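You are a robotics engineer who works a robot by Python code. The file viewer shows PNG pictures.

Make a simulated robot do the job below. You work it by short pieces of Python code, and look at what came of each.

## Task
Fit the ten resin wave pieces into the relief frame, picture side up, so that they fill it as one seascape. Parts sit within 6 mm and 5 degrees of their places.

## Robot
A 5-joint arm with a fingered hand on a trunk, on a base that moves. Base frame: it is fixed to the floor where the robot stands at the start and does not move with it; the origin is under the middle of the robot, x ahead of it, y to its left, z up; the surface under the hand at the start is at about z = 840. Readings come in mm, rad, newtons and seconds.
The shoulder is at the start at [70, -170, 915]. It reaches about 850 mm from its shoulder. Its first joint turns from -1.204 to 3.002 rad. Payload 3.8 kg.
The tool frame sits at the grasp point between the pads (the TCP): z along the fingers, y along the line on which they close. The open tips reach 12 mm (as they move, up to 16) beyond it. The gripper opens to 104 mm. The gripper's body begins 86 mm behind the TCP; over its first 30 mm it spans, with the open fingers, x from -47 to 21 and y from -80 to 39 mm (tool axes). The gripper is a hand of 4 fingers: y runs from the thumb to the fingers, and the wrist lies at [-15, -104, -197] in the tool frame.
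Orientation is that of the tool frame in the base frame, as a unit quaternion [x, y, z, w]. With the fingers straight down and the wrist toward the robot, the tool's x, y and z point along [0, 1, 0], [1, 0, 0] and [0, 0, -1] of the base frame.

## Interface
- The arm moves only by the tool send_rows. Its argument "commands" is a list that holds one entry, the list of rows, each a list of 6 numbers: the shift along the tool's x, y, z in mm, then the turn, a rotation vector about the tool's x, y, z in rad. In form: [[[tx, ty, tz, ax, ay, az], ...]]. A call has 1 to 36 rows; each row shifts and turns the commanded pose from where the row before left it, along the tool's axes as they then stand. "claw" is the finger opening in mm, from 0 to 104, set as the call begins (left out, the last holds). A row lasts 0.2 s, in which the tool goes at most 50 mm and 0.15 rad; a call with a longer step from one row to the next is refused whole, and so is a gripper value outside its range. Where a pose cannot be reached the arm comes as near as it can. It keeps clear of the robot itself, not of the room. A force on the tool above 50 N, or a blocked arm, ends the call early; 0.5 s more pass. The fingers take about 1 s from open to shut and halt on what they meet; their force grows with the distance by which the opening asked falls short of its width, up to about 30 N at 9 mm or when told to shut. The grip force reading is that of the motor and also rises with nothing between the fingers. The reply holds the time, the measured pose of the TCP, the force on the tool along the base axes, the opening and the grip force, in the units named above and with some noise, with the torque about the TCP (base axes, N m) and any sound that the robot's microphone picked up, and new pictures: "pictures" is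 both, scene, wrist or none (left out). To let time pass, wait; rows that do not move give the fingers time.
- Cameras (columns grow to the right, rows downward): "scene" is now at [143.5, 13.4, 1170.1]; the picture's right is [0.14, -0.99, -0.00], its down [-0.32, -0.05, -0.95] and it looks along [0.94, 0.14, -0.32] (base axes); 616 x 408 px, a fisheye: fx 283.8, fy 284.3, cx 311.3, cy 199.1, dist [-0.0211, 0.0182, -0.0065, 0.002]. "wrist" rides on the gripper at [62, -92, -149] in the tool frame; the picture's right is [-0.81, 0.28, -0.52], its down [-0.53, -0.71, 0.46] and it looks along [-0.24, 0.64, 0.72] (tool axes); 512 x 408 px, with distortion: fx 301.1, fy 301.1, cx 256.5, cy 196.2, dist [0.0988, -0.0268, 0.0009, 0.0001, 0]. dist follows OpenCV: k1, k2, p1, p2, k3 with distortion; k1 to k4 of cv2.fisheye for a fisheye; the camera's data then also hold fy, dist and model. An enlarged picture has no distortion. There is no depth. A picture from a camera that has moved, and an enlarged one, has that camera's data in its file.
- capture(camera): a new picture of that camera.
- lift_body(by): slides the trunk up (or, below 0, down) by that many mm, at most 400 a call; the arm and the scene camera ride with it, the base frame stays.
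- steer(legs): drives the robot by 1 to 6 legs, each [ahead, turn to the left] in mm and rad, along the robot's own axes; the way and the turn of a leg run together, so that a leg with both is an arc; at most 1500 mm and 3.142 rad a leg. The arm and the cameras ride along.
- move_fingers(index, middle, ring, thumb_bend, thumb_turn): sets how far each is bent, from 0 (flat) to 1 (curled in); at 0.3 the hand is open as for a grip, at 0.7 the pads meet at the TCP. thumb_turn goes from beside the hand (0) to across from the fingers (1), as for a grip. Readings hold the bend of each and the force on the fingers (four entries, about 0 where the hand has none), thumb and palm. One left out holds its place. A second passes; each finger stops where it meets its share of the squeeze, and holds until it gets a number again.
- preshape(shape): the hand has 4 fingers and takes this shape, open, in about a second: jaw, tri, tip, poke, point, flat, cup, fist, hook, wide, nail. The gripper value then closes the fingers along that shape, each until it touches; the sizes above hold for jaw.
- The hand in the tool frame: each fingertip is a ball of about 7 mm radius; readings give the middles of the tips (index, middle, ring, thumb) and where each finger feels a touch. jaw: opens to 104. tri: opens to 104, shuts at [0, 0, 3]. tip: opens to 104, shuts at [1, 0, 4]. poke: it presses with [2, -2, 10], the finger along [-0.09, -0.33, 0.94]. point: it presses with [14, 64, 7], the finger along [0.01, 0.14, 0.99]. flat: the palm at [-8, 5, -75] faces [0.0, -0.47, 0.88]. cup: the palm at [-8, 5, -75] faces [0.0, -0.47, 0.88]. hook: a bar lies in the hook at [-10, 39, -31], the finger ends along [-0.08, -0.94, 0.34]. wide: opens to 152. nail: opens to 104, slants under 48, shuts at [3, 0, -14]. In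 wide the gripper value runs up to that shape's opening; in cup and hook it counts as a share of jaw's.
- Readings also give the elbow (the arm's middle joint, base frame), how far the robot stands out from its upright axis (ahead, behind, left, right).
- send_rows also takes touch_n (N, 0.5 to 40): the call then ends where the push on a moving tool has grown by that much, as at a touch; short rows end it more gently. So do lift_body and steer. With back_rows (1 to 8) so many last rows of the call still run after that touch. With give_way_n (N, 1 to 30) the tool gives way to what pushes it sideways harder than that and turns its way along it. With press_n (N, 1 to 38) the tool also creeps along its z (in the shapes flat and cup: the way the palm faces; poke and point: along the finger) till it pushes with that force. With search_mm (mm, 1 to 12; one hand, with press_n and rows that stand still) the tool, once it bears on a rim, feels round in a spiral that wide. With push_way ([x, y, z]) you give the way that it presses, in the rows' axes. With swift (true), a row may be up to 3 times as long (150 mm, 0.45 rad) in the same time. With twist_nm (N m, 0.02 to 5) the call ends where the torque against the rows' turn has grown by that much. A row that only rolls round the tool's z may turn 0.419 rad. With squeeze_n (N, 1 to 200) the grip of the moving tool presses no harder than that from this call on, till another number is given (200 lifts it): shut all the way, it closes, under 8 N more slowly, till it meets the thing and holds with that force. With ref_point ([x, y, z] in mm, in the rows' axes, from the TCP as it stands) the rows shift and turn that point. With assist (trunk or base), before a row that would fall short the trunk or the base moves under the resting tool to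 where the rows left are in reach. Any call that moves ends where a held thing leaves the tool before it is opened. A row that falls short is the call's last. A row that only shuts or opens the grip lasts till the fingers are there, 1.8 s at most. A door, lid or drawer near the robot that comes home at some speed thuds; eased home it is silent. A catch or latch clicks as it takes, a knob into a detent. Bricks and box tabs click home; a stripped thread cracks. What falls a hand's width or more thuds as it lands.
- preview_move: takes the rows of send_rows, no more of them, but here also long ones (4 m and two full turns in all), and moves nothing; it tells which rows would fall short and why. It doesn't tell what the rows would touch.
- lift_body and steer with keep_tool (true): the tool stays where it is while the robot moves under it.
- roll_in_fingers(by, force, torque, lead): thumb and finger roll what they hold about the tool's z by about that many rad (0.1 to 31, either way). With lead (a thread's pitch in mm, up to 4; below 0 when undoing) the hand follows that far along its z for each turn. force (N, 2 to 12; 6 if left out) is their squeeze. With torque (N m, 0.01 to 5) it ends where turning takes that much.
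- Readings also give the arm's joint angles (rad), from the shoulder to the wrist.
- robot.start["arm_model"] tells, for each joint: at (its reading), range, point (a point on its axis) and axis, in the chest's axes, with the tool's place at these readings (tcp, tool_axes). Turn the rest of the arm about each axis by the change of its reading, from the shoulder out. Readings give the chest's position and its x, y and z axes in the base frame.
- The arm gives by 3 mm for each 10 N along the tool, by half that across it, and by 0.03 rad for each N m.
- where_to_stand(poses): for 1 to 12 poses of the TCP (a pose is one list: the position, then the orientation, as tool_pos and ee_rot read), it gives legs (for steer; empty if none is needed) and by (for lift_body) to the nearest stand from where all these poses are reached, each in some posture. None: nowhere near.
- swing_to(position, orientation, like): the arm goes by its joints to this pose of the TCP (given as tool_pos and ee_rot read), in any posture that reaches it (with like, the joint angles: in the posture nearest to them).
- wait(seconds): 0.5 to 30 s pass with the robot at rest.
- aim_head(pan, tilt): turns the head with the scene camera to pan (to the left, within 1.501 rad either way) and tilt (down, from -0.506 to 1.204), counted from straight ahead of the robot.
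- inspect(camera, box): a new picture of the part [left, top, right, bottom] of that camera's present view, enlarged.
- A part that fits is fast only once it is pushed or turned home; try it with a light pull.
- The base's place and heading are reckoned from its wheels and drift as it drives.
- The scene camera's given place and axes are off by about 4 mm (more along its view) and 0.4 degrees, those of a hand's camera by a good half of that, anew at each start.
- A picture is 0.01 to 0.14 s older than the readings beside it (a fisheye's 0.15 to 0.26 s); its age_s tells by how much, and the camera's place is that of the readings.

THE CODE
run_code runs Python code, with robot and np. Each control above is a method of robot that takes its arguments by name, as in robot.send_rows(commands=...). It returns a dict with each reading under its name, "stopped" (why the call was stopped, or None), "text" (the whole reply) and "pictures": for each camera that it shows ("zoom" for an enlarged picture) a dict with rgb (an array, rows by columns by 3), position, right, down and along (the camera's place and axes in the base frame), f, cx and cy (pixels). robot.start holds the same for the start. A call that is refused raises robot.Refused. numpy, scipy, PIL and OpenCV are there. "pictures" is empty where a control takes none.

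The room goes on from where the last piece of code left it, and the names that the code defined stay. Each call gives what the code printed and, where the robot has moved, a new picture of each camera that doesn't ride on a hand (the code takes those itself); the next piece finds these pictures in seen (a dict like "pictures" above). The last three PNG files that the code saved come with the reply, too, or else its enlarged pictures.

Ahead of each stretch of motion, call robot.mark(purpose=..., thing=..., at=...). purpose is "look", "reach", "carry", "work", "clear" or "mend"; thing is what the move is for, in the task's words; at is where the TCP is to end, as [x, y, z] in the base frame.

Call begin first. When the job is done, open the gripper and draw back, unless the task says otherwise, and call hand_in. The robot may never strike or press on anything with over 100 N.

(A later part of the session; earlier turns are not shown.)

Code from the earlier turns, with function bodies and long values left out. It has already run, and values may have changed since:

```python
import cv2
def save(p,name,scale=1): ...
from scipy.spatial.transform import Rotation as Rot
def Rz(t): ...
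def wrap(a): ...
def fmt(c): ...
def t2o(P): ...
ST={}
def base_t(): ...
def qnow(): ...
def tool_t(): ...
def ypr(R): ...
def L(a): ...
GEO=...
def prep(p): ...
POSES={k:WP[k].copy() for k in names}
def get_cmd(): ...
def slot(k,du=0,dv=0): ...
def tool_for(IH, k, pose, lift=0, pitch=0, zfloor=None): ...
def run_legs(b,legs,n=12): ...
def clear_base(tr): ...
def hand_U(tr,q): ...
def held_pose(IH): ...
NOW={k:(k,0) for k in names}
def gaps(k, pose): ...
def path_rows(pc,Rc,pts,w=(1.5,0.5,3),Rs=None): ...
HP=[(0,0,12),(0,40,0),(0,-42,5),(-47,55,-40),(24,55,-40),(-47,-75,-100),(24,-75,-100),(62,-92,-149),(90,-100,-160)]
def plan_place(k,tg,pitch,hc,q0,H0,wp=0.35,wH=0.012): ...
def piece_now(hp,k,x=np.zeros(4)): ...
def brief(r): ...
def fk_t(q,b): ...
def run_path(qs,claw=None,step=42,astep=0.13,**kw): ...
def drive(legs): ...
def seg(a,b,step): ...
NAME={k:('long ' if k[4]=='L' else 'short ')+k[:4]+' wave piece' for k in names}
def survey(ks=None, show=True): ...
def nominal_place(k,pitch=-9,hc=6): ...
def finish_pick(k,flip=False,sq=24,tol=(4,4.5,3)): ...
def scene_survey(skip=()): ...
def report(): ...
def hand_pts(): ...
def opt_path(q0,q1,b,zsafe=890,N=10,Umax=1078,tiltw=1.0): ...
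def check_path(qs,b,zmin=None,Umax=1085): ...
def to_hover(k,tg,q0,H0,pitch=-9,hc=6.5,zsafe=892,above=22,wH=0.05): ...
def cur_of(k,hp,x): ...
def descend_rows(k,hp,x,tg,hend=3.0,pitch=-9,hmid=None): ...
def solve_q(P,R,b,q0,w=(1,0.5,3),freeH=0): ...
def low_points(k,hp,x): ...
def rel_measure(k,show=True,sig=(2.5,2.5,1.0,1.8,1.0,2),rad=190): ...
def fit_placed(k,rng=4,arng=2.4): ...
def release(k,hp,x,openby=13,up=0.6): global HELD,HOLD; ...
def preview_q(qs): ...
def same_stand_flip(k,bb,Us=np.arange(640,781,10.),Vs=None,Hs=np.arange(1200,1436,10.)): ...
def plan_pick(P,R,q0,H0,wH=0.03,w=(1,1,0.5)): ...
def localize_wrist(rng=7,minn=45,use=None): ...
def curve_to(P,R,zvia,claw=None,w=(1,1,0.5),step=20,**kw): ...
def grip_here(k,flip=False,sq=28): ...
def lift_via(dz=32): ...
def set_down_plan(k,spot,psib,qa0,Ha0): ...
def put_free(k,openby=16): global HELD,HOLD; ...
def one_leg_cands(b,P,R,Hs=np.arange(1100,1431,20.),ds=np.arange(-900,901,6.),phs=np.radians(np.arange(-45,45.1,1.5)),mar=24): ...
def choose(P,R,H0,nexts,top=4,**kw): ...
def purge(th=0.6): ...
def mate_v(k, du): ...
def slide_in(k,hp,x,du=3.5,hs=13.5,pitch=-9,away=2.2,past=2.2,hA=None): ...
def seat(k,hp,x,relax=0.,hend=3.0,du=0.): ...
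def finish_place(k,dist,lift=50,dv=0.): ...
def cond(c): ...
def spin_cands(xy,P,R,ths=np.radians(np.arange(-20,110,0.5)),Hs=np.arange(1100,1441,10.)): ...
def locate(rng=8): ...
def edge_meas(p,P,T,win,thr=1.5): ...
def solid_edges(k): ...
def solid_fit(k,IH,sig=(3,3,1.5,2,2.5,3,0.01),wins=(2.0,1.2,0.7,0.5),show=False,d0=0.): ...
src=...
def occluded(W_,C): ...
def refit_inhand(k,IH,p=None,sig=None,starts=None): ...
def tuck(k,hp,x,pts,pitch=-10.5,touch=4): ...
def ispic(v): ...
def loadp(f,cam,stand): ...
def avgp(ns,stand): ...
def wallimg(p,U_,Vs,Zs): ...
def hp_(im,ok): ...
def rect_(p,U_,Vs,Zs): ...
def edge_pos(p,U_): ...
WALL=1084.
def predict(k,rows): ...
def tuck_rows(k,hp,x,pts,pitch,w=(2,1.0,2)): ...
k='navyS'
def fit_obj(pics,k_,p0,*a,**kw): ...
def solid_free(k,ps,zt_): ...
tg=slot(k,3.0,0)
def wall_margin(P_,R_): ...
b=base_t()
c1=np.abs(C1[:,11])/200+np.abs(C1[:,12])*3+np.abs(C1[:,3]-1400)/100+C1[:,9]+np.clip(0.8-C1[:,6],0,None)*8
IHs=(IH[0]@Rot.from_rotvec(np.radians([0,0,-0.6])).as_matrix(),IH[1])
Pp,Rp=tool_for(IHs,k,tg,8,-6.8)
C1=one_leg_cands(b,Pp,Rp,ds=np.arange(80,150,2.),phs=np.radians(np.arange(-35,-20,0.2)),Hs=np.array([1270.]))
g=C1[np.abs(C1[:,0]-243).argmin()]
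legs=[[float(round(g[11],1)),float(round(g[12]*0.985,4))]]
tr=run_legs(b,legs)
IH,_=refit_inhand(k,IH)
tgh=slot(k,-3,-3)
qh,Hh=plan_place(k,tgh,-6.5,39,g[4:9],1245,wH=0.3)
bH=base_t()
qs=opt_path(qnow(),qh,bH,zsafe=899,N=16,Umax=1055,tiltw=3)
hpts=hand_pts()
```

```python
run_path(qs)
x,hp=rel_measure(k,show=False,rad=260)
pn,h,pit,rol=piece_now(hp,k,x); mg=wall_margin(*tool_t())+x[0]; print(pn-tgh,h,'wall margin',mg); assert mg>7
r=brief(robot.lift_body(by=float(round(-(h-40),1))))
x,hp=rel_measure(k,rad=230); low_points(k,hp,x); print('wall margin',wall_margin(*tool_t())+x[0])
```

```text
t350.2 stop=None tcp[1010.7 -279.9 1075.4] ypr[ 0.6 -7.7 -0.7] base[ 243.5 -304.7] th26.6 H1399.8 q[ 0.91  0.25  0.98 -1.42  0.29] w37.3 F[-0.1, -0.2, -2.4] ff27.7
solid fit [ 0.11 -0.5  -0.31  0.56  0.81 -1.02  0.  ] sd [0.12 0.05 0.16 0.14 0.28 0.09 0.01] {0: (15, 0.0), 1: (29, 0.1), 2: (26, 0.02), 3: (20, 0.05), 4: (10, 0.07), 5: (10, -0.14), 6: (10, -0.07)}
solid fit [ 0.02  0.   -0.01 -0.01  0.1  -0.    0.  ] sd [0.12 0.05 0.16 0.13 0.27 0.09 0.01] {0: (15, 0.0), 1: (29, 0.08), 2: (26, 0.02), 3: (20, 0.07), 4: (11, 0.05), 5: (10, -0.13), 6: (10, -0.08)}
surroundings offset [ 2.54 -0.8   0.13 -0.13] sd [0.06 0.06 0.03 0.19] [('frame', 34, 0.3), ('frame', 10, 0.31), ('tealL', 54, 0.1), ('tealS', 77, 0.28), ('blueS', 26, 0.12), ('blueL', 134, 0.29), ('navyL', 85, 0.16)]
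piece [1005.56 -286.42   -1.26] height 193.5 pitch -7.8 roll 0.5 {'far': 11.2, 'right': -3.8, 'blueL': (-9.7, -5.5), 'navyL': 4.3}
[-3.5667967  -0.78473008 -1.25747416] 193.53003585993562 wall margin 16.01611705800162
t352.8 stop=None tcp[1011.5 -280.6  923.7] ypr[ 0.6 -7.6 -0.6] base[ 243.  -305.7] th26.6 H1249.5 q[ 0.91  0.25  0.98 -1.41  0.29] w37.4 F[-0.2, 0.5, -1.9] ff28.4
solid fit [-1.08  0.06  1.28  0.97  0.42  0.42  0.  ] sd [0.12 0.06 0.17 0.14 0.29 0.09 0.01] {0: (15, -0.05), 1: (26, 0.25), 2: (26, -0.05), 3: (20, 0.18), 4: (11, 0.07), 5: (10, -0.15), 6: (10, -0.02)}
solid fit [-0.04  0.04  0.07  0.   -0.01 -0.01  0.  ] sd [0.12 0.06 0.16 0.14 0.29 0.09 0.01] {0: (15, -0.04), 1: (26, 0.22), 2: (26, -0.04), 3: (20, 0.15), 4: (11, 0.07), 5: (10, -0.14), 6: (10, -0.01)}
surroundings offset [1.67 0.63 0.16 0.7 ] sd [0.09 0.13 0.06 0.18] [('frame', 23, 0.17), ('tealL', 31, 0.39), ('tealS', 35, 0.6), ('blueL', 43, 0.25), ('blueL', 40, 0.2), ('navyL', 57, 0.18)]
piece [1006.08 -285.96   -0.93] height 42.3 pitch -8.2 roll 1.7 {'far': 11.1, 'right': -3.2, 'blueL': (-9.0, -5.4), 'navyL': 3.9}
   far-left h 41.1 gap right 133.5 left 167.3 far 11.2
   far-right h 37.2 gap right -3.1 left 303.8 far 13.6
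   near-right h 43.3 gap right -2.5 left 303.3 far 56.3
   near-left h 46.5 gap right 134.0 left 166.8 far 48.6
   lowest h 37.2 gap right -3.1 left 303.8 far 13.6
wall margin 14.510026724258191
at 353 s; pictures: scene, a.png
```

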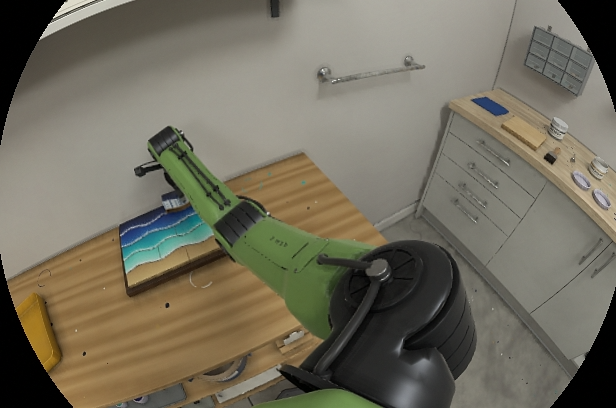

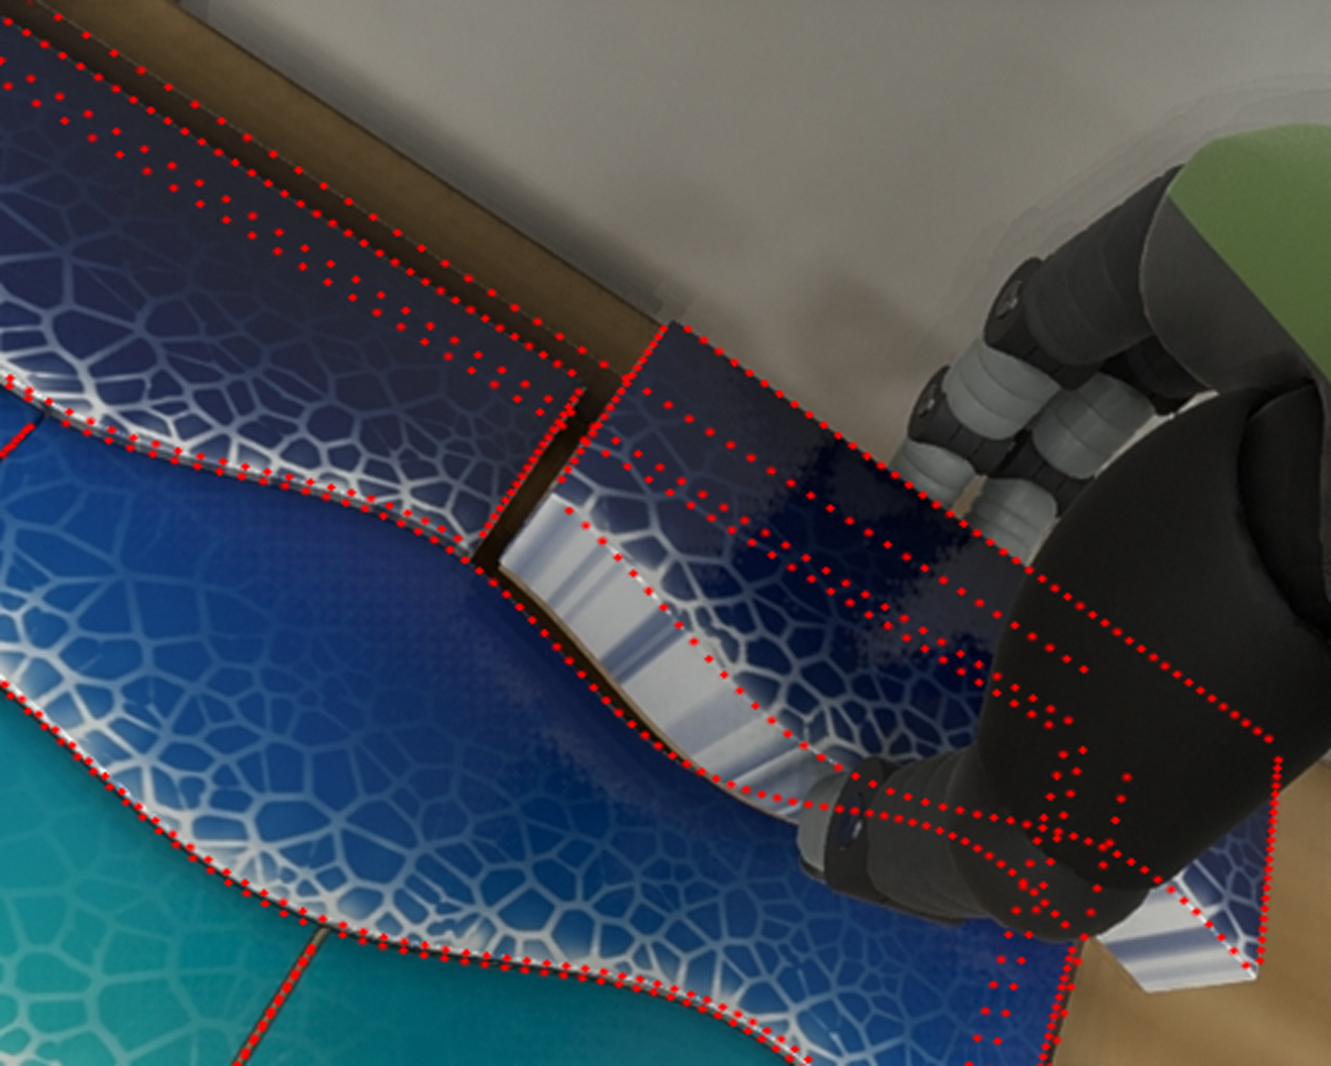

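```python
def predict(k,rows):
    pc,Rc=get_cmd(); out=[]; pt,Rt=tool_t(); d=pt-pc
    for r_ in rows:
        pc=pc+Rc@np.array(r_[:3]); Rc=Rc@Rot.from_rotvec(r_[3:]).as_matrix(); h_=(Rc@IH[0],pc+d+Rc@IH[1]); pn=piece_now(h_,k,x)
        out.append(np.r_[pn[0][:2]-slot(k)[:2],pn[0][2],pn[1:],wall_margin(pc+d,Rc)+x[0]])
    return np.array(out)
vm,sg=mate_v(k,3.5); print(vm-slot(k)[1])
rows=tuck_rows(k,hp,x,[(3.6,vm-2.0,33,3.0)],pitch=-6.5); pr=predict(k,rows); print(pr.round(1)); assert pr[:,-1].min()>4
r=brief(robot.send_rows(commands=[rows],touch_n=3.5)); x,hp=rel_measure(k,rad=230); low_points(k,hp,x); print('wall margin',wall_margin(*tool_t())+x[0])
_=solid_fit(k,IH,sig=(2.5,2.5,1.0,2,1.0,3,0.01),show=True)
```

```text
0.8000000000000114
left-over turn [1.4  0.96 0.72]
[[-4.2 -3.  -0.2 40.4 -8.1  1.4 12.2]
 [-2.3 -2.6  0.5 38.6 -7.8  1.2 10.1]
 [-0.3 -2.2  0.6 36.7 -7.7  1.2  8.1]
 [ 1.6 -1.7  0.8 34.9 -7.7  1.2  6.1]
 [ 3.5 -1.3  1.  33.  -7.6  1.2  4.1]]
t354.2 stop=None tcp[1019.  -277.3  914.2] ypr[ 2.2 -7.  -1. ] base[ 243.4 -305.7] th26.6 H1249.5 q[ 0.93  0.25  0.9  -1.34  0.26] w37.4 F[0.0, 0.0, -2.1] ff28.4
solid fit [ 0.09  0.12 -0.05 -0.02  0.34 -0.22  0.  ] sd [0.12 0.06 0.16 0.14 0.29 0.1  0.01] {0: (15, -0.01), 1: (26, 0.19), 2: (24, -0.05), 3: (19, 0.08), 4: (11, -0.01), 5: (10, -0.02), 6: (10, 0.05)}
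surroundings offset [ 2.21 -0.13  0.11 -0.55] sd [0.08 0.16 0.06 0.22] [('frame', 22, 0.1), ('tealL', 19, 0.14), ('tealS', 21, 0.58), ('blueL', 59, 0.11), ('blueL', 31, 0.15), ('navyL', 54, 0.1)]
piece [1015.13 -283.39    0.65] height 32.6 pitch -8.0 roll 1.0 {'far': 2.3, 'right': -0.5, 'blueL': (1.1, 3.0), 'navyL': 1.5}
   far-left h 30.8 gap right 136.6 left 164.1 far 4.0
   far-right h 28.4 gap right 0.0 left 300.7 far 2.6
   near-right h 34.3 gap right -0.5 left 301.3 far 45.3
   near-left h 36.1 gap right 136.1 left 164.6 far 41.5
   lowest h 28.4 gap right 0.0 left 300.7 far 2.6
wall margin 4.693375025101843
solid fit [ 0.   -0.   -0.01 -0.01 -0.02 -0.01  0.  ] sd [0.12 0.06 0.16 0.14 0.29 0.1  0.01] {0: (15, -0.01), 1: (26, 0.18), 2: (24, -0.05), 3: (19, 0.08), 4: (11, 0.01), 5: (10, -0.02), 6: (10, 0.04)}
at 354 s; pictures: scene, a.png
```

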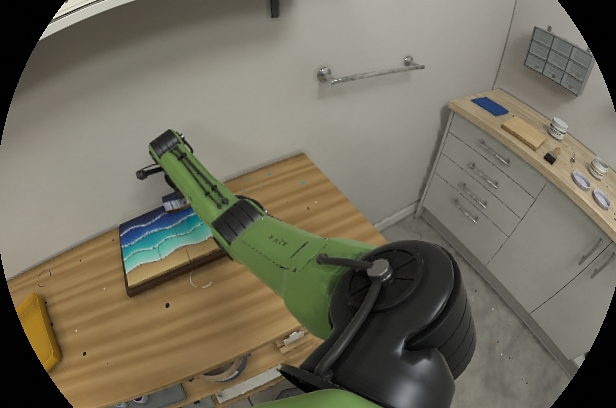

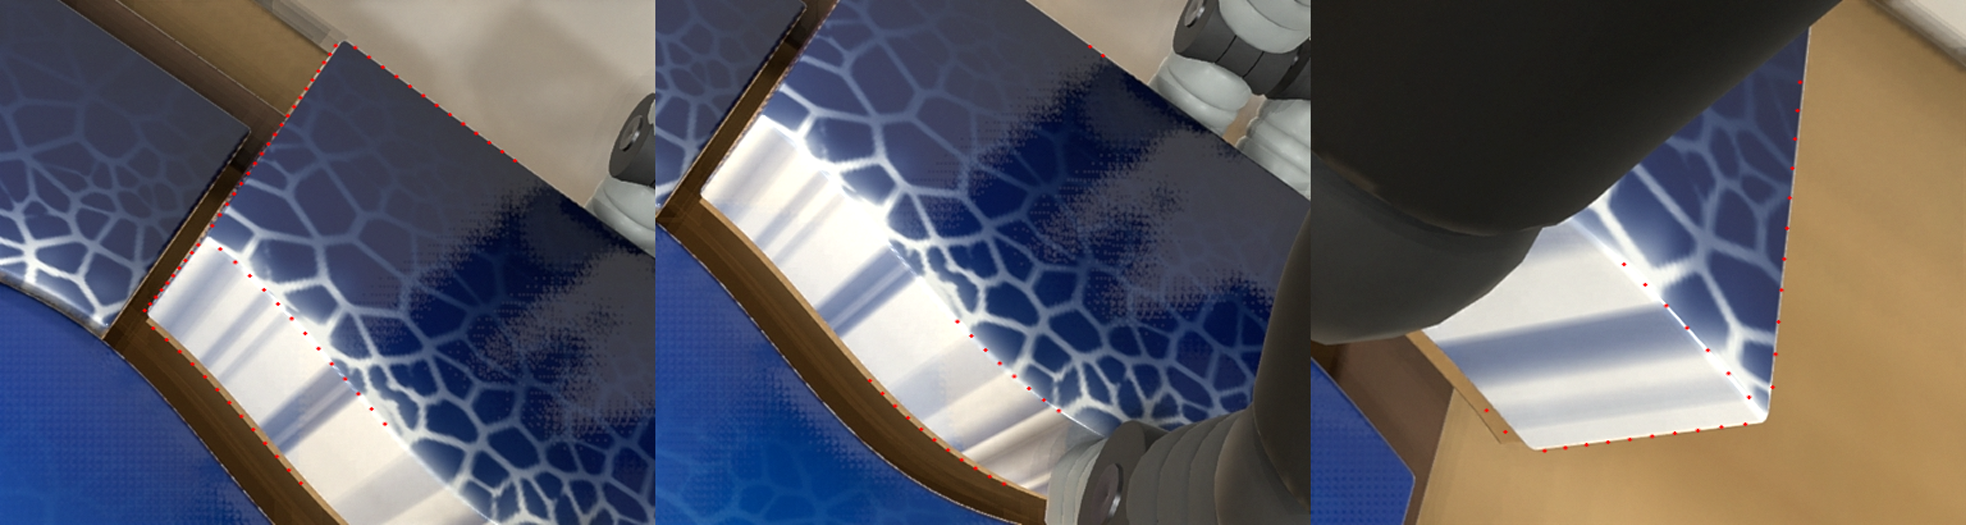

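```python
Rj=Rot.from_rotvec(np.radians([-0.97,-0.42,-0.42])).as_matrix(); IHt=(IH[0]@Rj,IH[1]+IH[0]@np.array([1.1,-0.1,-1.3]))
IHt,_=solid_fit(k,IHt,sig=(2.5,2.5,1.0,2,1.0,3,0.01),wins=(0.9,0.7,0.5,0.4)); IHt,_=solid_fit(k,IHt,sig=(2.5,2.5,1.0,2,1.0,3,0.01),wins=(0.6,0.5,0.4,0.4),show=True)
hpt=held_pose(IHt); pn=piece_now(hpt,k,x); print(IHt[1].round(1),pn,gaps(k,np.r_[pn[0][:2],np.radians(pn[0][2])])); low_points(k,hpt,x)
```

```text
solid fit [-1.18  0.04  1.28  0.96 -0.01  0.47  0.  ] sd [0.12 0.07 0.16 0.14 0.31 0.09 0.01] {0: (15, -0.02), 1: (21, 0.16), 2: (24, -0.04), 3: (15, -0.17), 4: (11, -0.0), 5: (10, 0.02), 6: (10, 0.03)}
solid fit [-0.1  -0.06  0.07  0.06 -0.21  0.05  0.  ] sd [0.13 0.06 0.16 0.14 0.32 0.09 0.01] {0: (15, -0.02), 1: (18, 0.07), 2: (24, -0.04), 3: (20, -0.01), 4: (11, 0.0), 5: (10, -0.08), 6: (10, 0.02)}
[-6.8  0.4 -3.5] (array([1015.28089629, -283.44500926,    0.73664148]), np.float64(32.64744576194598), np.float64(-7.329061597446744), np.float64(1.0921308700576644)) {'far': 2.0, 'right': -0.6, 'blueL': (1.2, 3.3), 'navyL': 1.5}
   far-left h 31.1 gap right 136.6 left 164.1 far 3.9
   far-right h 28.6 gap right 0.0 left 300.7 far 2.3
   near-right h 34.1 gap right -0.6 left 301.4 far 45.0
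   near-left h 36.0 gap right 136.1 left 164.7 far 41.5
   lowest h 28.6 gap right 0.0 left 300.7 far 2.3
at 354 s; pictures: a.png
```

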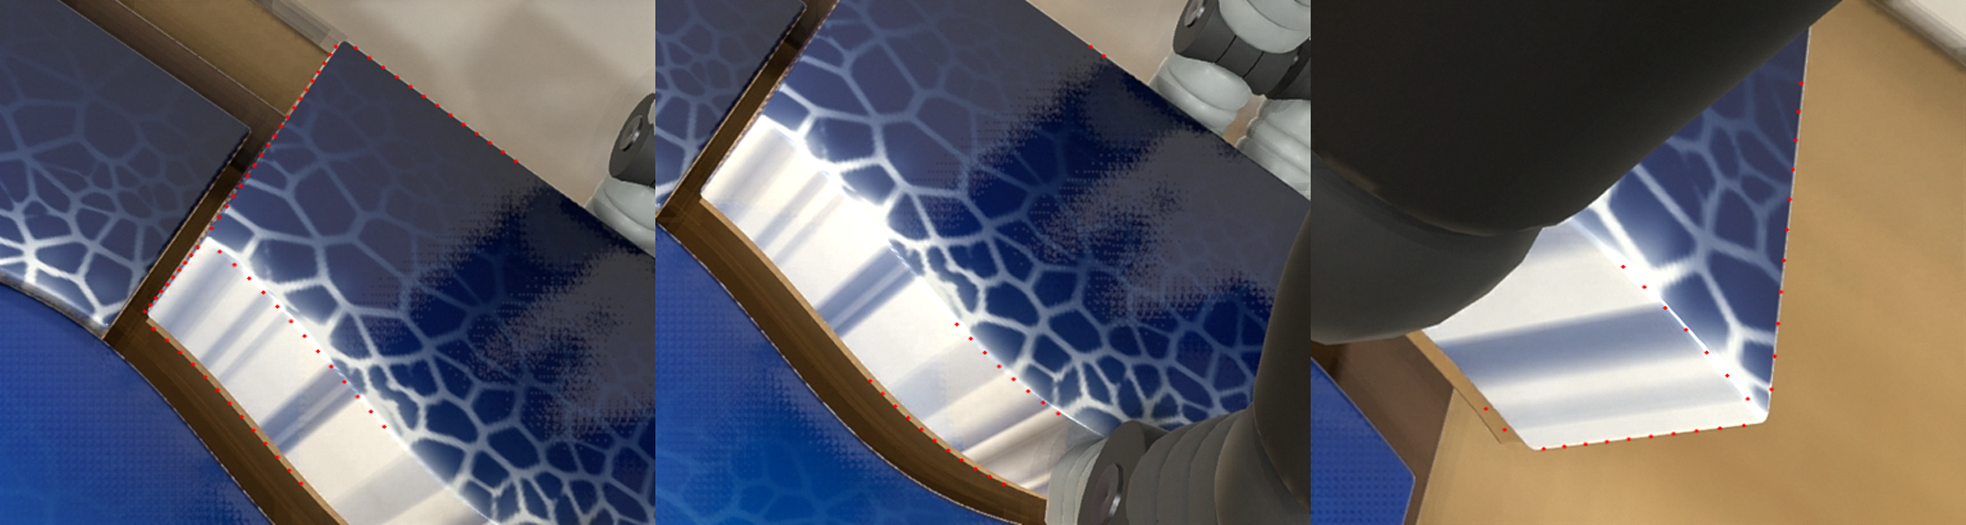

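```python
def blue_pic(p):
    if 'bluep' not in p:
        prep(p); q_=dict(p); B_=cv2.GaussianBlur(p['rgb'][...,2].astype(np.float32),(0,0),0.8); q_['lab']=np.dstack([B_,B_*0,B_*0]); p['bluep']=q_
    return p['bluep']
old="""            i=np.where(sel&((tag!=1)|(it>=2)))[0]; m=edge_meas(p,W_[i],Tw[i],w_)
            if m: m['idx']=i[m['idx']]; ms.append(m)"""
new="""            for pp,ss in ((p,sel&(tag!=2)&((tag!=1)|(it>=2))),(blue_pic(p),sel&(tag==2))):
                i=np.where(ss)[0]; m=edge_meas(pp,W_[i],Tw[i],w_) if len(i) else None
                if m: m['idx']=i[m['idx']]; ms.append(m)"""
assert old in src; src2=src.replace(old,new); exec(src2)
IHt,_=solid_fit(k,IH,sig=(2.5,2.5,1.5,2,1.0,3,0.01)); IHt,_=solid_fit(k,IHt,sig=(2.5,2.5,1.0,2,1.0,3,0.01),show=True)
hpt=held_pose(IHt); pn=piece_now(hpt,k,x); print(IHt[1].round(1),pn,gaps(k,np.r_[pn[0][:2],np.radians(pn[0][2])])); low_points(k,hpt,x)
```

```text
solid fit [ 1.14  0.02 -1.36 -1.33 -0.4  -1.    0.  ] sd [0.12 0.06 0.16 0.14 0.28 0.1  0.01] {0: (15, -0.01), 1: (28, 0.04), 2: (26, -0.02), 3: (20, -0.1), 4: (11, 0.06), 5: (10, 0.08), 6: (10, -0.01)}
solid fit [ 0.   -0.01 -0.05 -0.03 -0.09 -0.02  0.  ] sd [0.12 0.05 0.16 0.14 0.28 0.1  0.01] {0: (15, -0.01), 1: (28, 0.07), 2: (26, -0.02), 3: (20, -0.09), 4: (11, 0.05), 5: (10, 0.08), 6: (10, -0.02)}
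[-6.7  1.7 -2.1] (array([1016.32264964, -284.05558522,   -0.37627571]), np.float64(31.045042702719595), np.float64(-7.483362254309345), np.float64(-0.46464281603258756)) {'far': 1.5, 'right': -1.1, 'blueL': (2.1, 3.9), 'navyL': 2.2}
   far-left h 27.7 gap right 135.6 left 165.1 far 1.8
   far-right h 28.8 gap right -1.0 left 301.8 far 2.3
   near-right h 34.4 gap right -0.8 left 301.6 far 45.1
   near-left h 32.6 gap right 135.8 left 165.0 far 39.3
   lowest h 27.7 gap right 135.6 left 165.1 far 1.8
at 354 s; pictures: a.png
```

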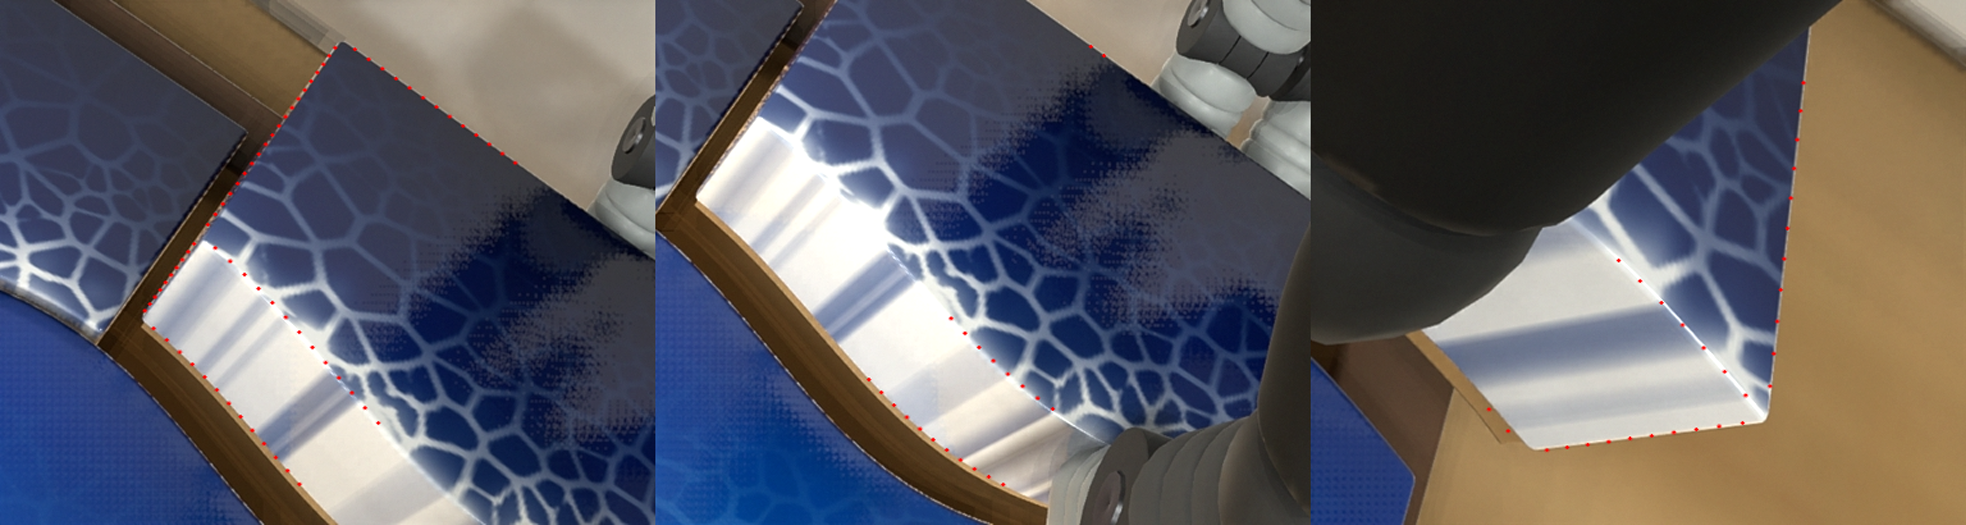

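```python
IH=IHt; hp=held_pose(IH)
rows=tuck_rows(k,hp,x,[(3.7,vm-1.8,26,2.6),(3.6,vm-1.7,13.6,3.2),(2.5,vm+1.9,13.0,1.2)],pitch=-6.8); pr=predict(k,rows); print(pr.round(1)); assert pr[:,-1].min()>4
r=brief(robot.send_rows(commands=[rows],touch_n=4)); x,hp=rel_measure(k,rad=230); low_points(k,hp,x); print('wall margin',wall_margin(*tool_t())+x[0])
```

```text
left-over turn [-0.06 -0.05 -0.03]
[[ 4.  -1.2 -0.2 28.5 -7.1 -0.3  5.3]
 [ 3.7 -1.  -0.  26.  -6.6 -0.2  5.9]
 [ 3.7 -0.9 -0.  22.9 -6.6 -0.2  6. ]
 [ 3.7 -0.9  0.  19.8 -6.6 -0.2  6. ]
 [ 3.6 -0.9  0.  16.7 -6.6 -0.2  6. ]
 [ 3.6 -0.9  0.  13.6 -6.6 -0.2  6. ]
 [ 3.3  0.   0.1 13.4 -6.7 -0.1  6.2]
 [ 3.1  0.9  0.1 13.3 -6.7 -0.1  6.4]
 [ 2.8  1.8  0.1 13.1 -6.7 -0.   6.6]
 [ 2.5  2.7  0.2 13.  -6.8  0.   6.8]]
t356.7 stop=None tcp[1019.3 -275.7  894.9] ypr[ 2.6 -6.5 -0.9] base[ 243.3 -306.2] th26.6 H1249.5 q[ 0.9   0.24  0.89 -1.29  0.26] w37.5 F[-0.2, -2.5, -2.0] ff28.9
solid fit [-0.11 -0.16  0.12 -0.39  0.06 -0.25  0.  ] sd [0.25 0.05 0.33 0.31 0.33 0.22 0.01] {0: (15, 0.0), 1: (28, 0.03), 3: (20, 0.03), 4: (11, 0.02), 5: (4, -0.05), 6: (7, -0.02)}
surroundings offset [ 0.06 -0.76  0.14 -0.9 ] sd [0.07 0.17 0.05 0.18] [('frame', 23, 0.06), ('tealL', 25, 0.55), ('tealS', 24, 0.45), ('blueL', 45, 0.08), ('blueL', 25, 0.23), ('blueL', 21, 0.22), ('navyL', 55, 0.05)]
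piece [1015.05 -281.94   -0.23] height 12.3 pitch -6.8 roll -0.4 {'far': 2.9, 'right': 1.1, 'blueL': (1.3, 1.9), 'navyL': 0.1}
   far-left h 9.3 gap right 137.8 left 163.0 far 3.3
   far-right h 10.2 gap right 1.1 left 299.6 far 3.4
   near-right h 15.3 gap right 1.2 left 299.5 far 46.2
   near-left h 13.8 gap right 137.9 left 162.9 far 40.8
   lowest h 9.3 gap right 137.8 left 163.0 far 3.3
wall margin 6.378813225129511
at 357 s; pictures: scene, a.png
```

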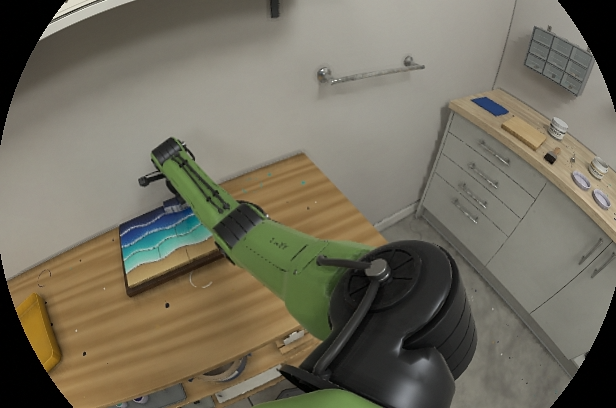

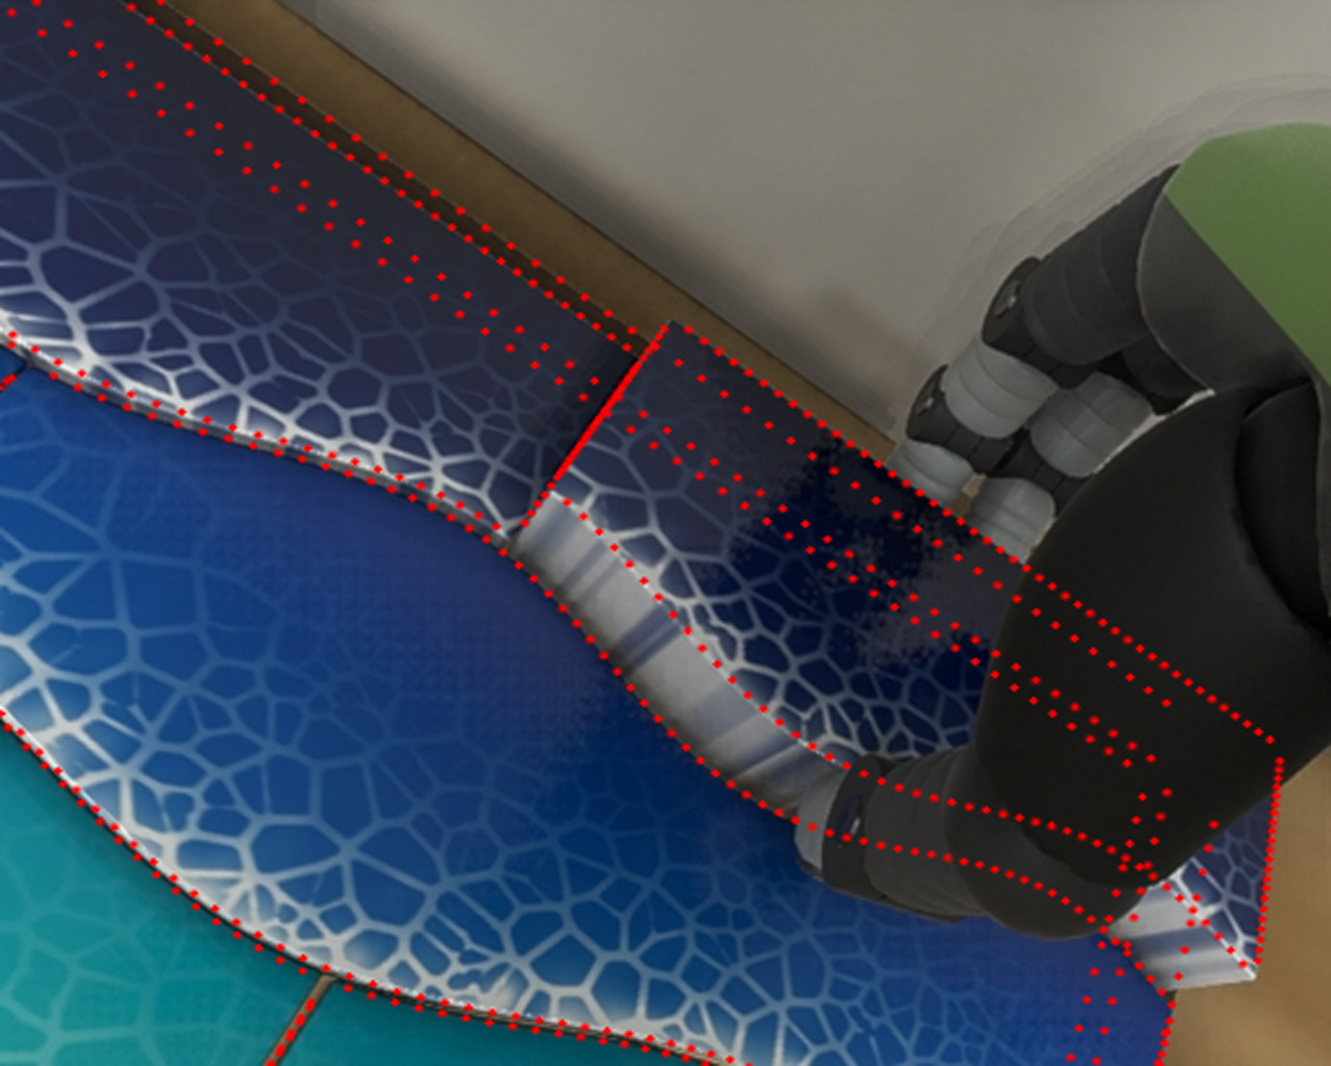

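```python
x,hp=seat(k,hp,x,relax=0.0,hend=2.5,du=-0.3); print('wall margin',wall_margin(*tool_t())+x[0])
```

```text
t358.5 stop=stopped in row 6: the force on the tool changed by as much as was asked; the commanded pose now lies on the row's line, as far along as the tool got tcp[1018.3 -274.3  889.7] ypr[ 2.6 -6.5 -0.9] base[ 243.8 -305.2] th26.6 H1247.9 q[ 0.9   0.24  0.88 -1.27  0.26] w37.6 F[0.9, -2.8, -2.1] ff28.3
[[8.3, 24.8, 4.3], [-8.9, 24.2, 3.9], None, [0.1, -24.6, 3.2]] [13.6, 15.0, 0.1, 0.0, 28.2, 0.0]
solid fit [-0.07 -0.07  0.06 -0.16 -0.06  0.07  0.  ] sd [0.25 0.05 0.32 0.3  0.33 0.22 0.01] {0: (15, 0.0), 1: (29, 0.06), 3: (20, 0.02), 4: (11, 0.01), 5: (3, -0.03), 6: (7, 0.0)}
surroundings offset [ 0.77 -1.79  0.17  1.11] sd [0.07 0.19 0.06 0.19] [('frame', 22, 0.12), ('tealL', 23, 0.78), ('tealS', 24, 0.51), ('blueL', 42, 0.08), ('blueL', 27, 0.19), ('blueL', 21, 0.34), ('navyL', 55, 0.05)]
piece [1014.82 -281.84   -0.15] height 7.5 pitch -6.9 roll -0.7 {'far': 3.2, 'right': 1.2, 'blueL': (1.1, 1.5), 'navyL': -0.0}
   far-left h 4.1 gap right 137.9 left 162.8 far 3.7
   far-right h 5.8 gap right 1.3 left 299.5 far 3.4
   near-right h 10.9 gap right 1.3 left 299.5 far 46.2
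   near-left h 8.6 gap right 137.9 left 162.8 far 41.3
   lowest h 4.1 gap right 137.9 left 162.8 far 3.7
wall margin 6.420527856312672
at 358 s; pictures: scene, a.png
```

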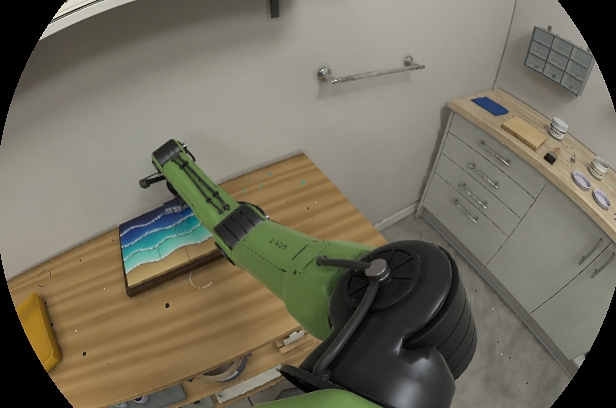

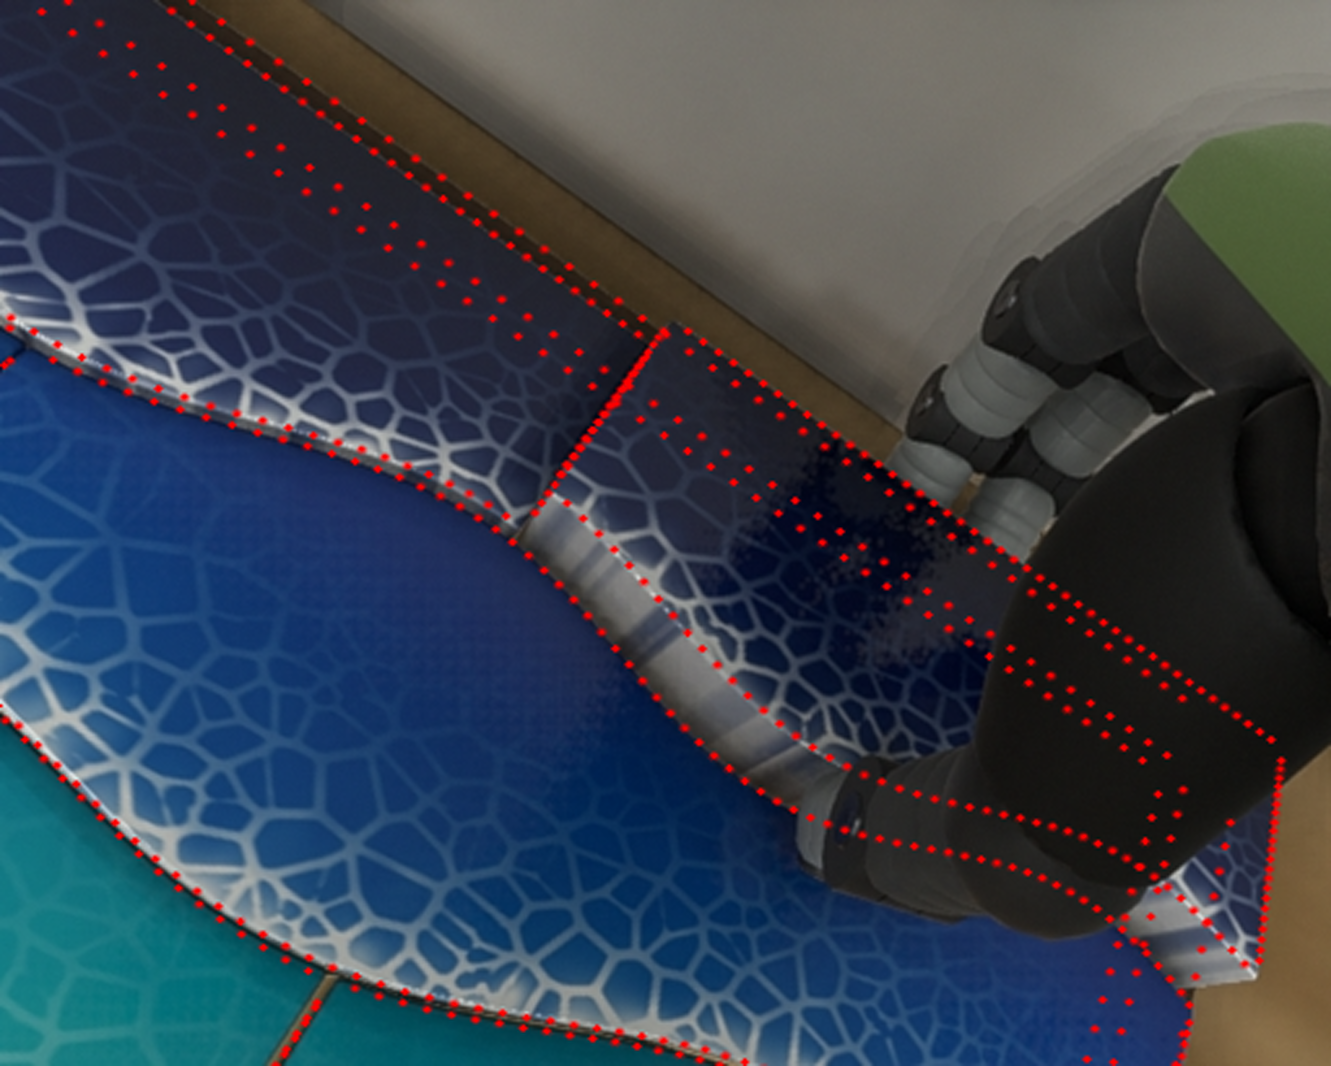

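```python
release(k,hp,x,openby=11)
print(ST['finger forces'],ST['fingertips'])
```

```text
t359.9 stop=None tcp[1017.2 -273.7  890.4] ypr[ 2.8 -6.5 -0.7] base[ 243.7 -304.6] th26.6 H1247.9 q[ 0.9   0.24  0.87 -1.27  0.26] w49.4 F[0.4, -0.5, 0.6] ff0.1
navyS [7.2 1.3] 1.32 (64, 0.27) {'far': -2.7, 'right': 1.3, 'blueL': (4.4, 7.4), 'navyL': -0.8} 
  6dof [ 0.67 -0.71 -1.23 -0.76 -1.27 -0.11] sd [0.36 1.65 0.64 1.47 1.09 0.79]
tips [[1046.8, -261.0, 883.3], [1048.0, -278.8, 884.0], [984.3, -273.9, 892.3]] top 885.3
[0.0, 0.0, 0.0, 0.1, 0.0, 0.0] [[9.8, 31.5, 4.5], [-8.0, 31.7, 4.0], [-24.4, -7.2, -55.6], [0.0, -32.2, 2.7]]
at 360 s; pictures: scene, a.png
```

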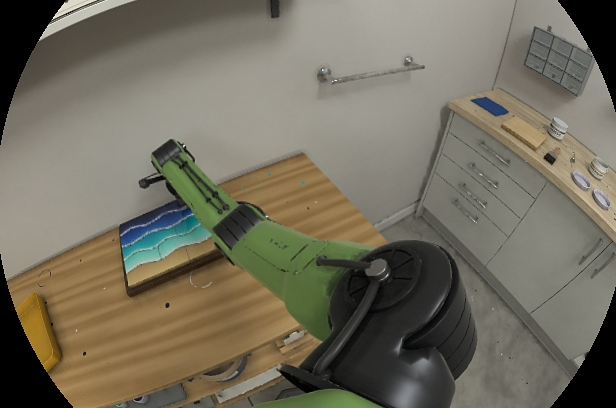

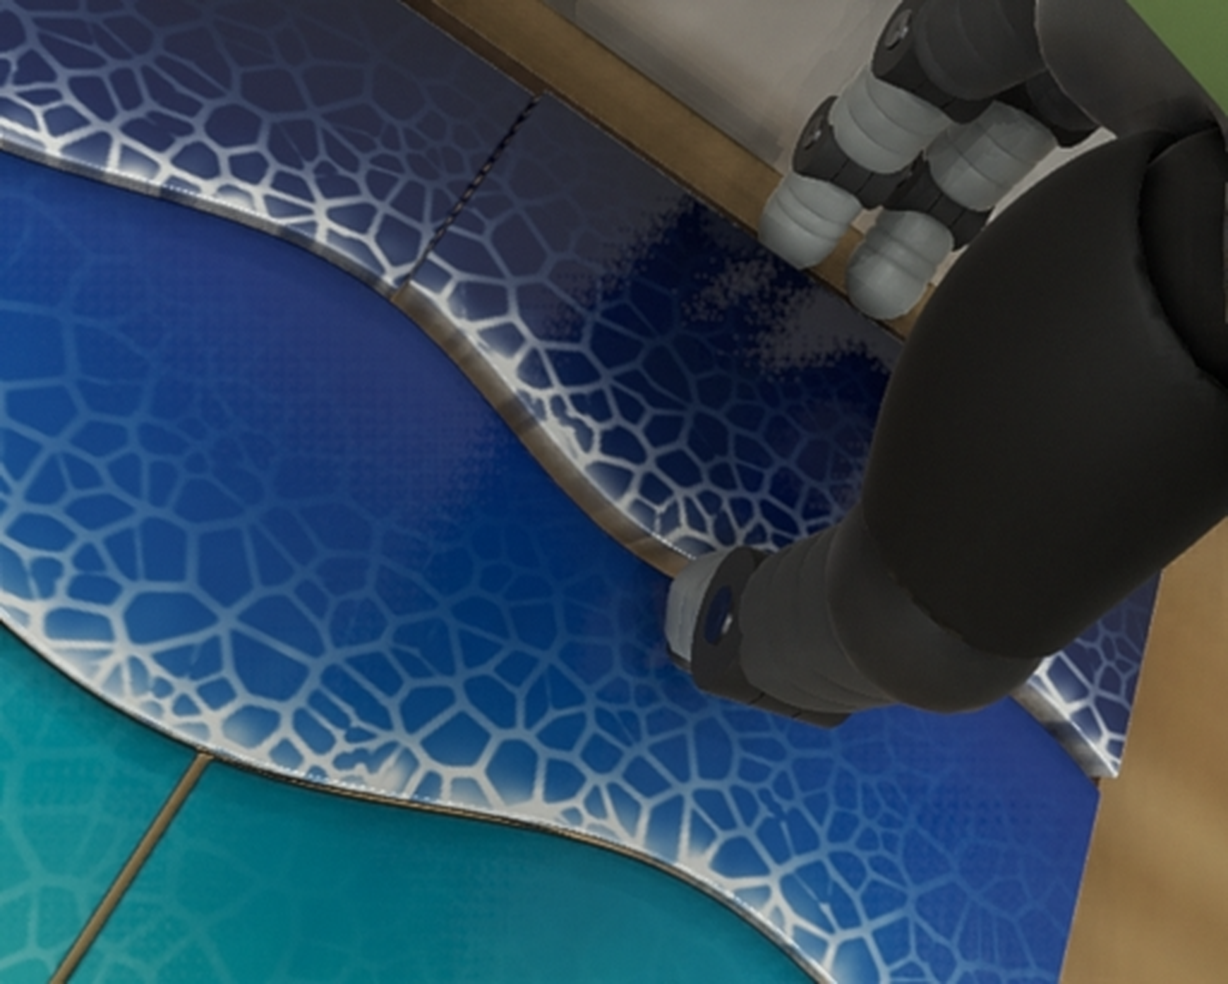

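```python
def solid_placed(k,ps,show=False,sig=(3,3,2.0,2,2,2,0.01)):
    pt,Rt=tool_t(); keep_=NOW.pop(k)
    try:
        I_=(Rt.T@Rz(ps[2]),Rt.T@(np.r_[ps[:2],GEO['zt']+GEO['floor']+GEO[k[:4]]]-pt))
        for w_ in ((1.6,1.2,0.8,0.5),(0.8,0.6,0.5,0.4)): I_,x_=solid_fit(k,I_,sig=sig,wins=w_,show=show)
    finally: NOW[k]=keep_
    h_=held_pose(I_); e=Rot.from_matrix(h_[0]).as_euler('ZYX',degrees=True); print(k,'centre',(h_[1][:2]-slot(k)[:2]).round(1),'dz',(h_[1][2]-GEO['zt']-GEO['floor']-GEO[k[:4]]).round(1),'yaw,pitch,roll',e.round(1)); return h_
h_=solid_placed(k,slot(k,4.6,0.0),show=True)
```

```text
solid fit [-0.47  1.62  0.82 -0.04  0.37 -0.32  0.  ] sd [0.31 1.29 0.66 1.04 0.79 0.56 0.01] {0: (14, -0.02), 1: (28, 0.06), 4: (12, -0.0), 6: (1, -0.05)}
solid fit [ 0.16 -0.44 -0.35  0.14  0.09 -0.02 -0.  ] sd [0.34 1.33 0.69 1.06 0.79 0.58 0.01] {0: (13, -0.02), 1: (21, 0.07), 4: (12, 0.0), 6: (1, -0.01)}
navyS centre [4.3 1.2] dz 0.5 yaw,pitch,roll [-0.3  0.5  0.1]
at 360 s; pictures: a.png
```

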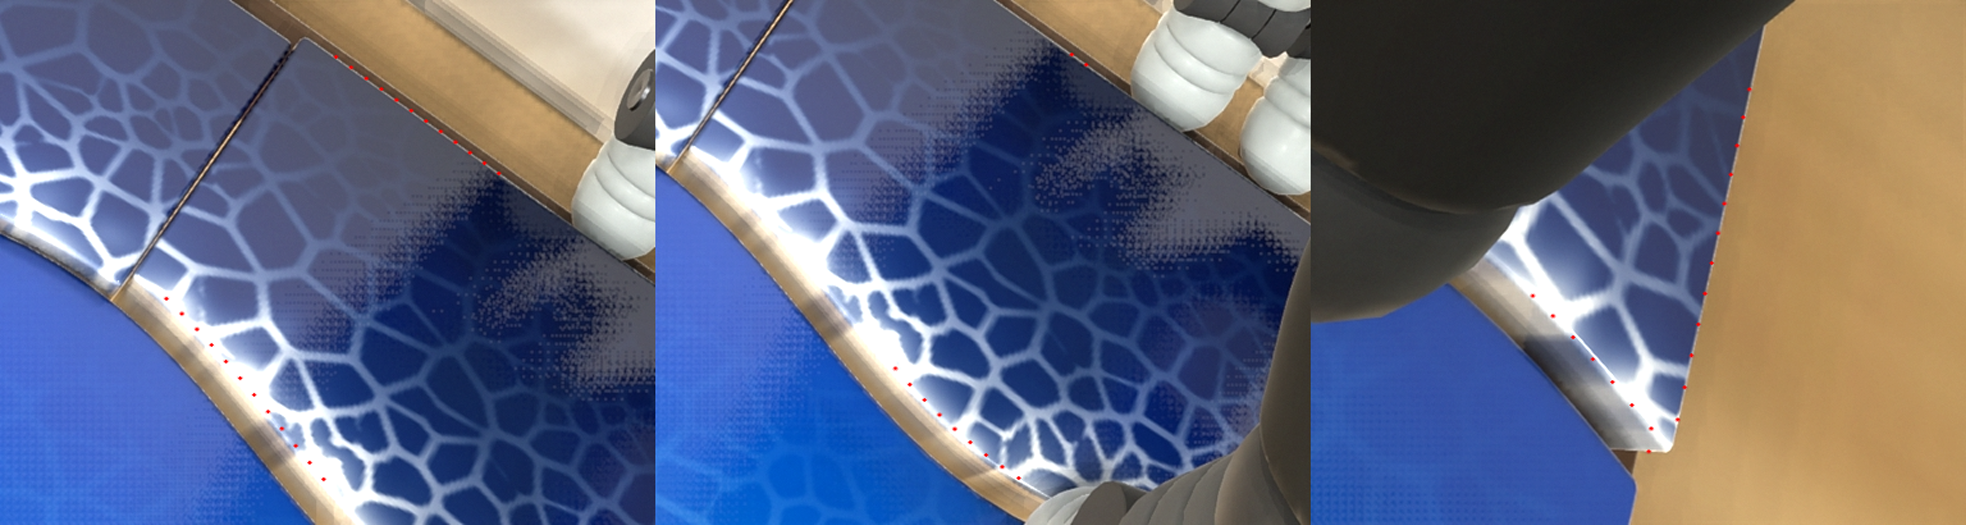

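```python
POSES[NOW[k][0]]=slot(k,3.8,0.4)
pc,Rc=get_cmd(); b=base_t()
robot.mark(purpose='clear',thing=NAME[k],at=L(t2o(pc+[-70,0,105])))
pts=[(0,0,7),(-0.5,0,16),(-2,0,28),(-8,0,45),(-20,0,64),(-38,0,83),(-58,0,98),(-70,0,105)]
rows=path_rows(pc,Rc,pts,w=(1,1,1)); pp,RR=pc.copy(),Rc.copy(); mg=[]
for r_ in rows: pp=pp+RR@np.array(r_[:3]); RR=RR@Rot.from_rotvec(r_[3:]).as_matrix(); mg.append(np.r_[wall_margin(pp,RR),ypr(RR)])
print(np.round(mg,1)); assert np.min(np.array(mg)[:,0])>4
pv=robot.preview_move(commands=[rows]); assert 'would fall short' not in pv
r=brief(robot.send_rows(commands=[rows]))
survey(['navyS','navyL'])
```

```text
[[ 5.   2.6 -6.4 -0.8]
 [ 5.5  2.5 -6.4 -0.8]
 [ 7.1  2.5 -6.4 -0.9]
 [13.1  2.4 -6.4 -1. ]
 [25.2  2.4 -6.3 -1.1]
 [43.2  2.3 -6.3 -1.2]
 [63.2  2.3 -6.3 -1.2]
 [75.2  2.3 -6.3 -1.2]]
t362.1 stop=None tcp[ 948.1 -273.4  994.7] ypr[ 2.2 -6.4 -1.2] base[ 243.1 -303.7] th26.6 H1247.6 q[ 0.81  0.24  1.46 -1.77  0.28] w49.2 F[0.0, -0.3, 0.0] ff0.1
wrist 21 navyL@1 [ 4.2 -1. ] -0.29 (134, 0.11)
wrist 21 navyS@1 [ 1.6 -0.4] -0.22 (75, 0.2)
sandL [0.5 0.2] 0.1 {'near': 0.4, 'left': 0.4, 'sandS': 1.0, 'mintL': (-0.2, 0.2), 'mintS': (-0.3, 0.6)}
sandS [0.  0.1] 0.0 {'near': -0.0, 'right': 0.7, 'sandL': 1.0, 'mintL': (0.6, 0.8)}
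mintL [0.7 0.5] 0.1 {'right': 0.8, 'sandL': (-0.2, 0.2), 'sandS': (0.6, 0.8), 'mintS': -0.1, 'tealL': (-0.8, 0.2), 'tealS': (-0.9, -0.3)}
mintS [ 0.7 -0.5] 0.4 {'left': 0.7, 'sandL': (-0.3, 0.6), 'mintL': -0.1, 'tealL': (-0.7, 0.3)}
tealL [ 0.4 -0.5] -0.1 {'left': 0.8, 'mintL': (-0.8, 0.2), 'mintS': (-0.7, 0.3), 'tealS': 0.2, 'blueS': (0.6, 1.7), 'blueL': (0.4, 1.2)}
tealS [0.1 0.3] -0.1 {'right': 0.6, 'mintL': (-0.8, -0.3), 'tealL': 0.2, 'blueL': (1.1, 1.2)}
blueS [ 1.6 -0.4] 0.5 {'left': 1.0, 'tealL': (0.6, 1.7), 'blueL': -0.3, 'navyL': (2.4, 3.0)}
blueL [1.3 0.7] 0.0 {'right': 1.5, 'tealL': (0.4, 1.2), 'tealS': (1.1, 1.2), 'blueS': -0.3, 'navyL': (2.6, 3.4), 'navyS': (2.5, 2.6)}
navyL [ 4.4 -0.5] 0.1 {'far': 1.6, 'left': 0.9, 'blueS': (2.4, 3.0), 'blueL': (2.6, 3.5), 'navyS': -0.2}
navyS [3.7 0.6] -0.0 {'far': 2.3, 'right': 1.1, 'blueL': (2.5, 2.6), 'navyL': -0.2}
at 362 s; pictures: scene, a.png
```

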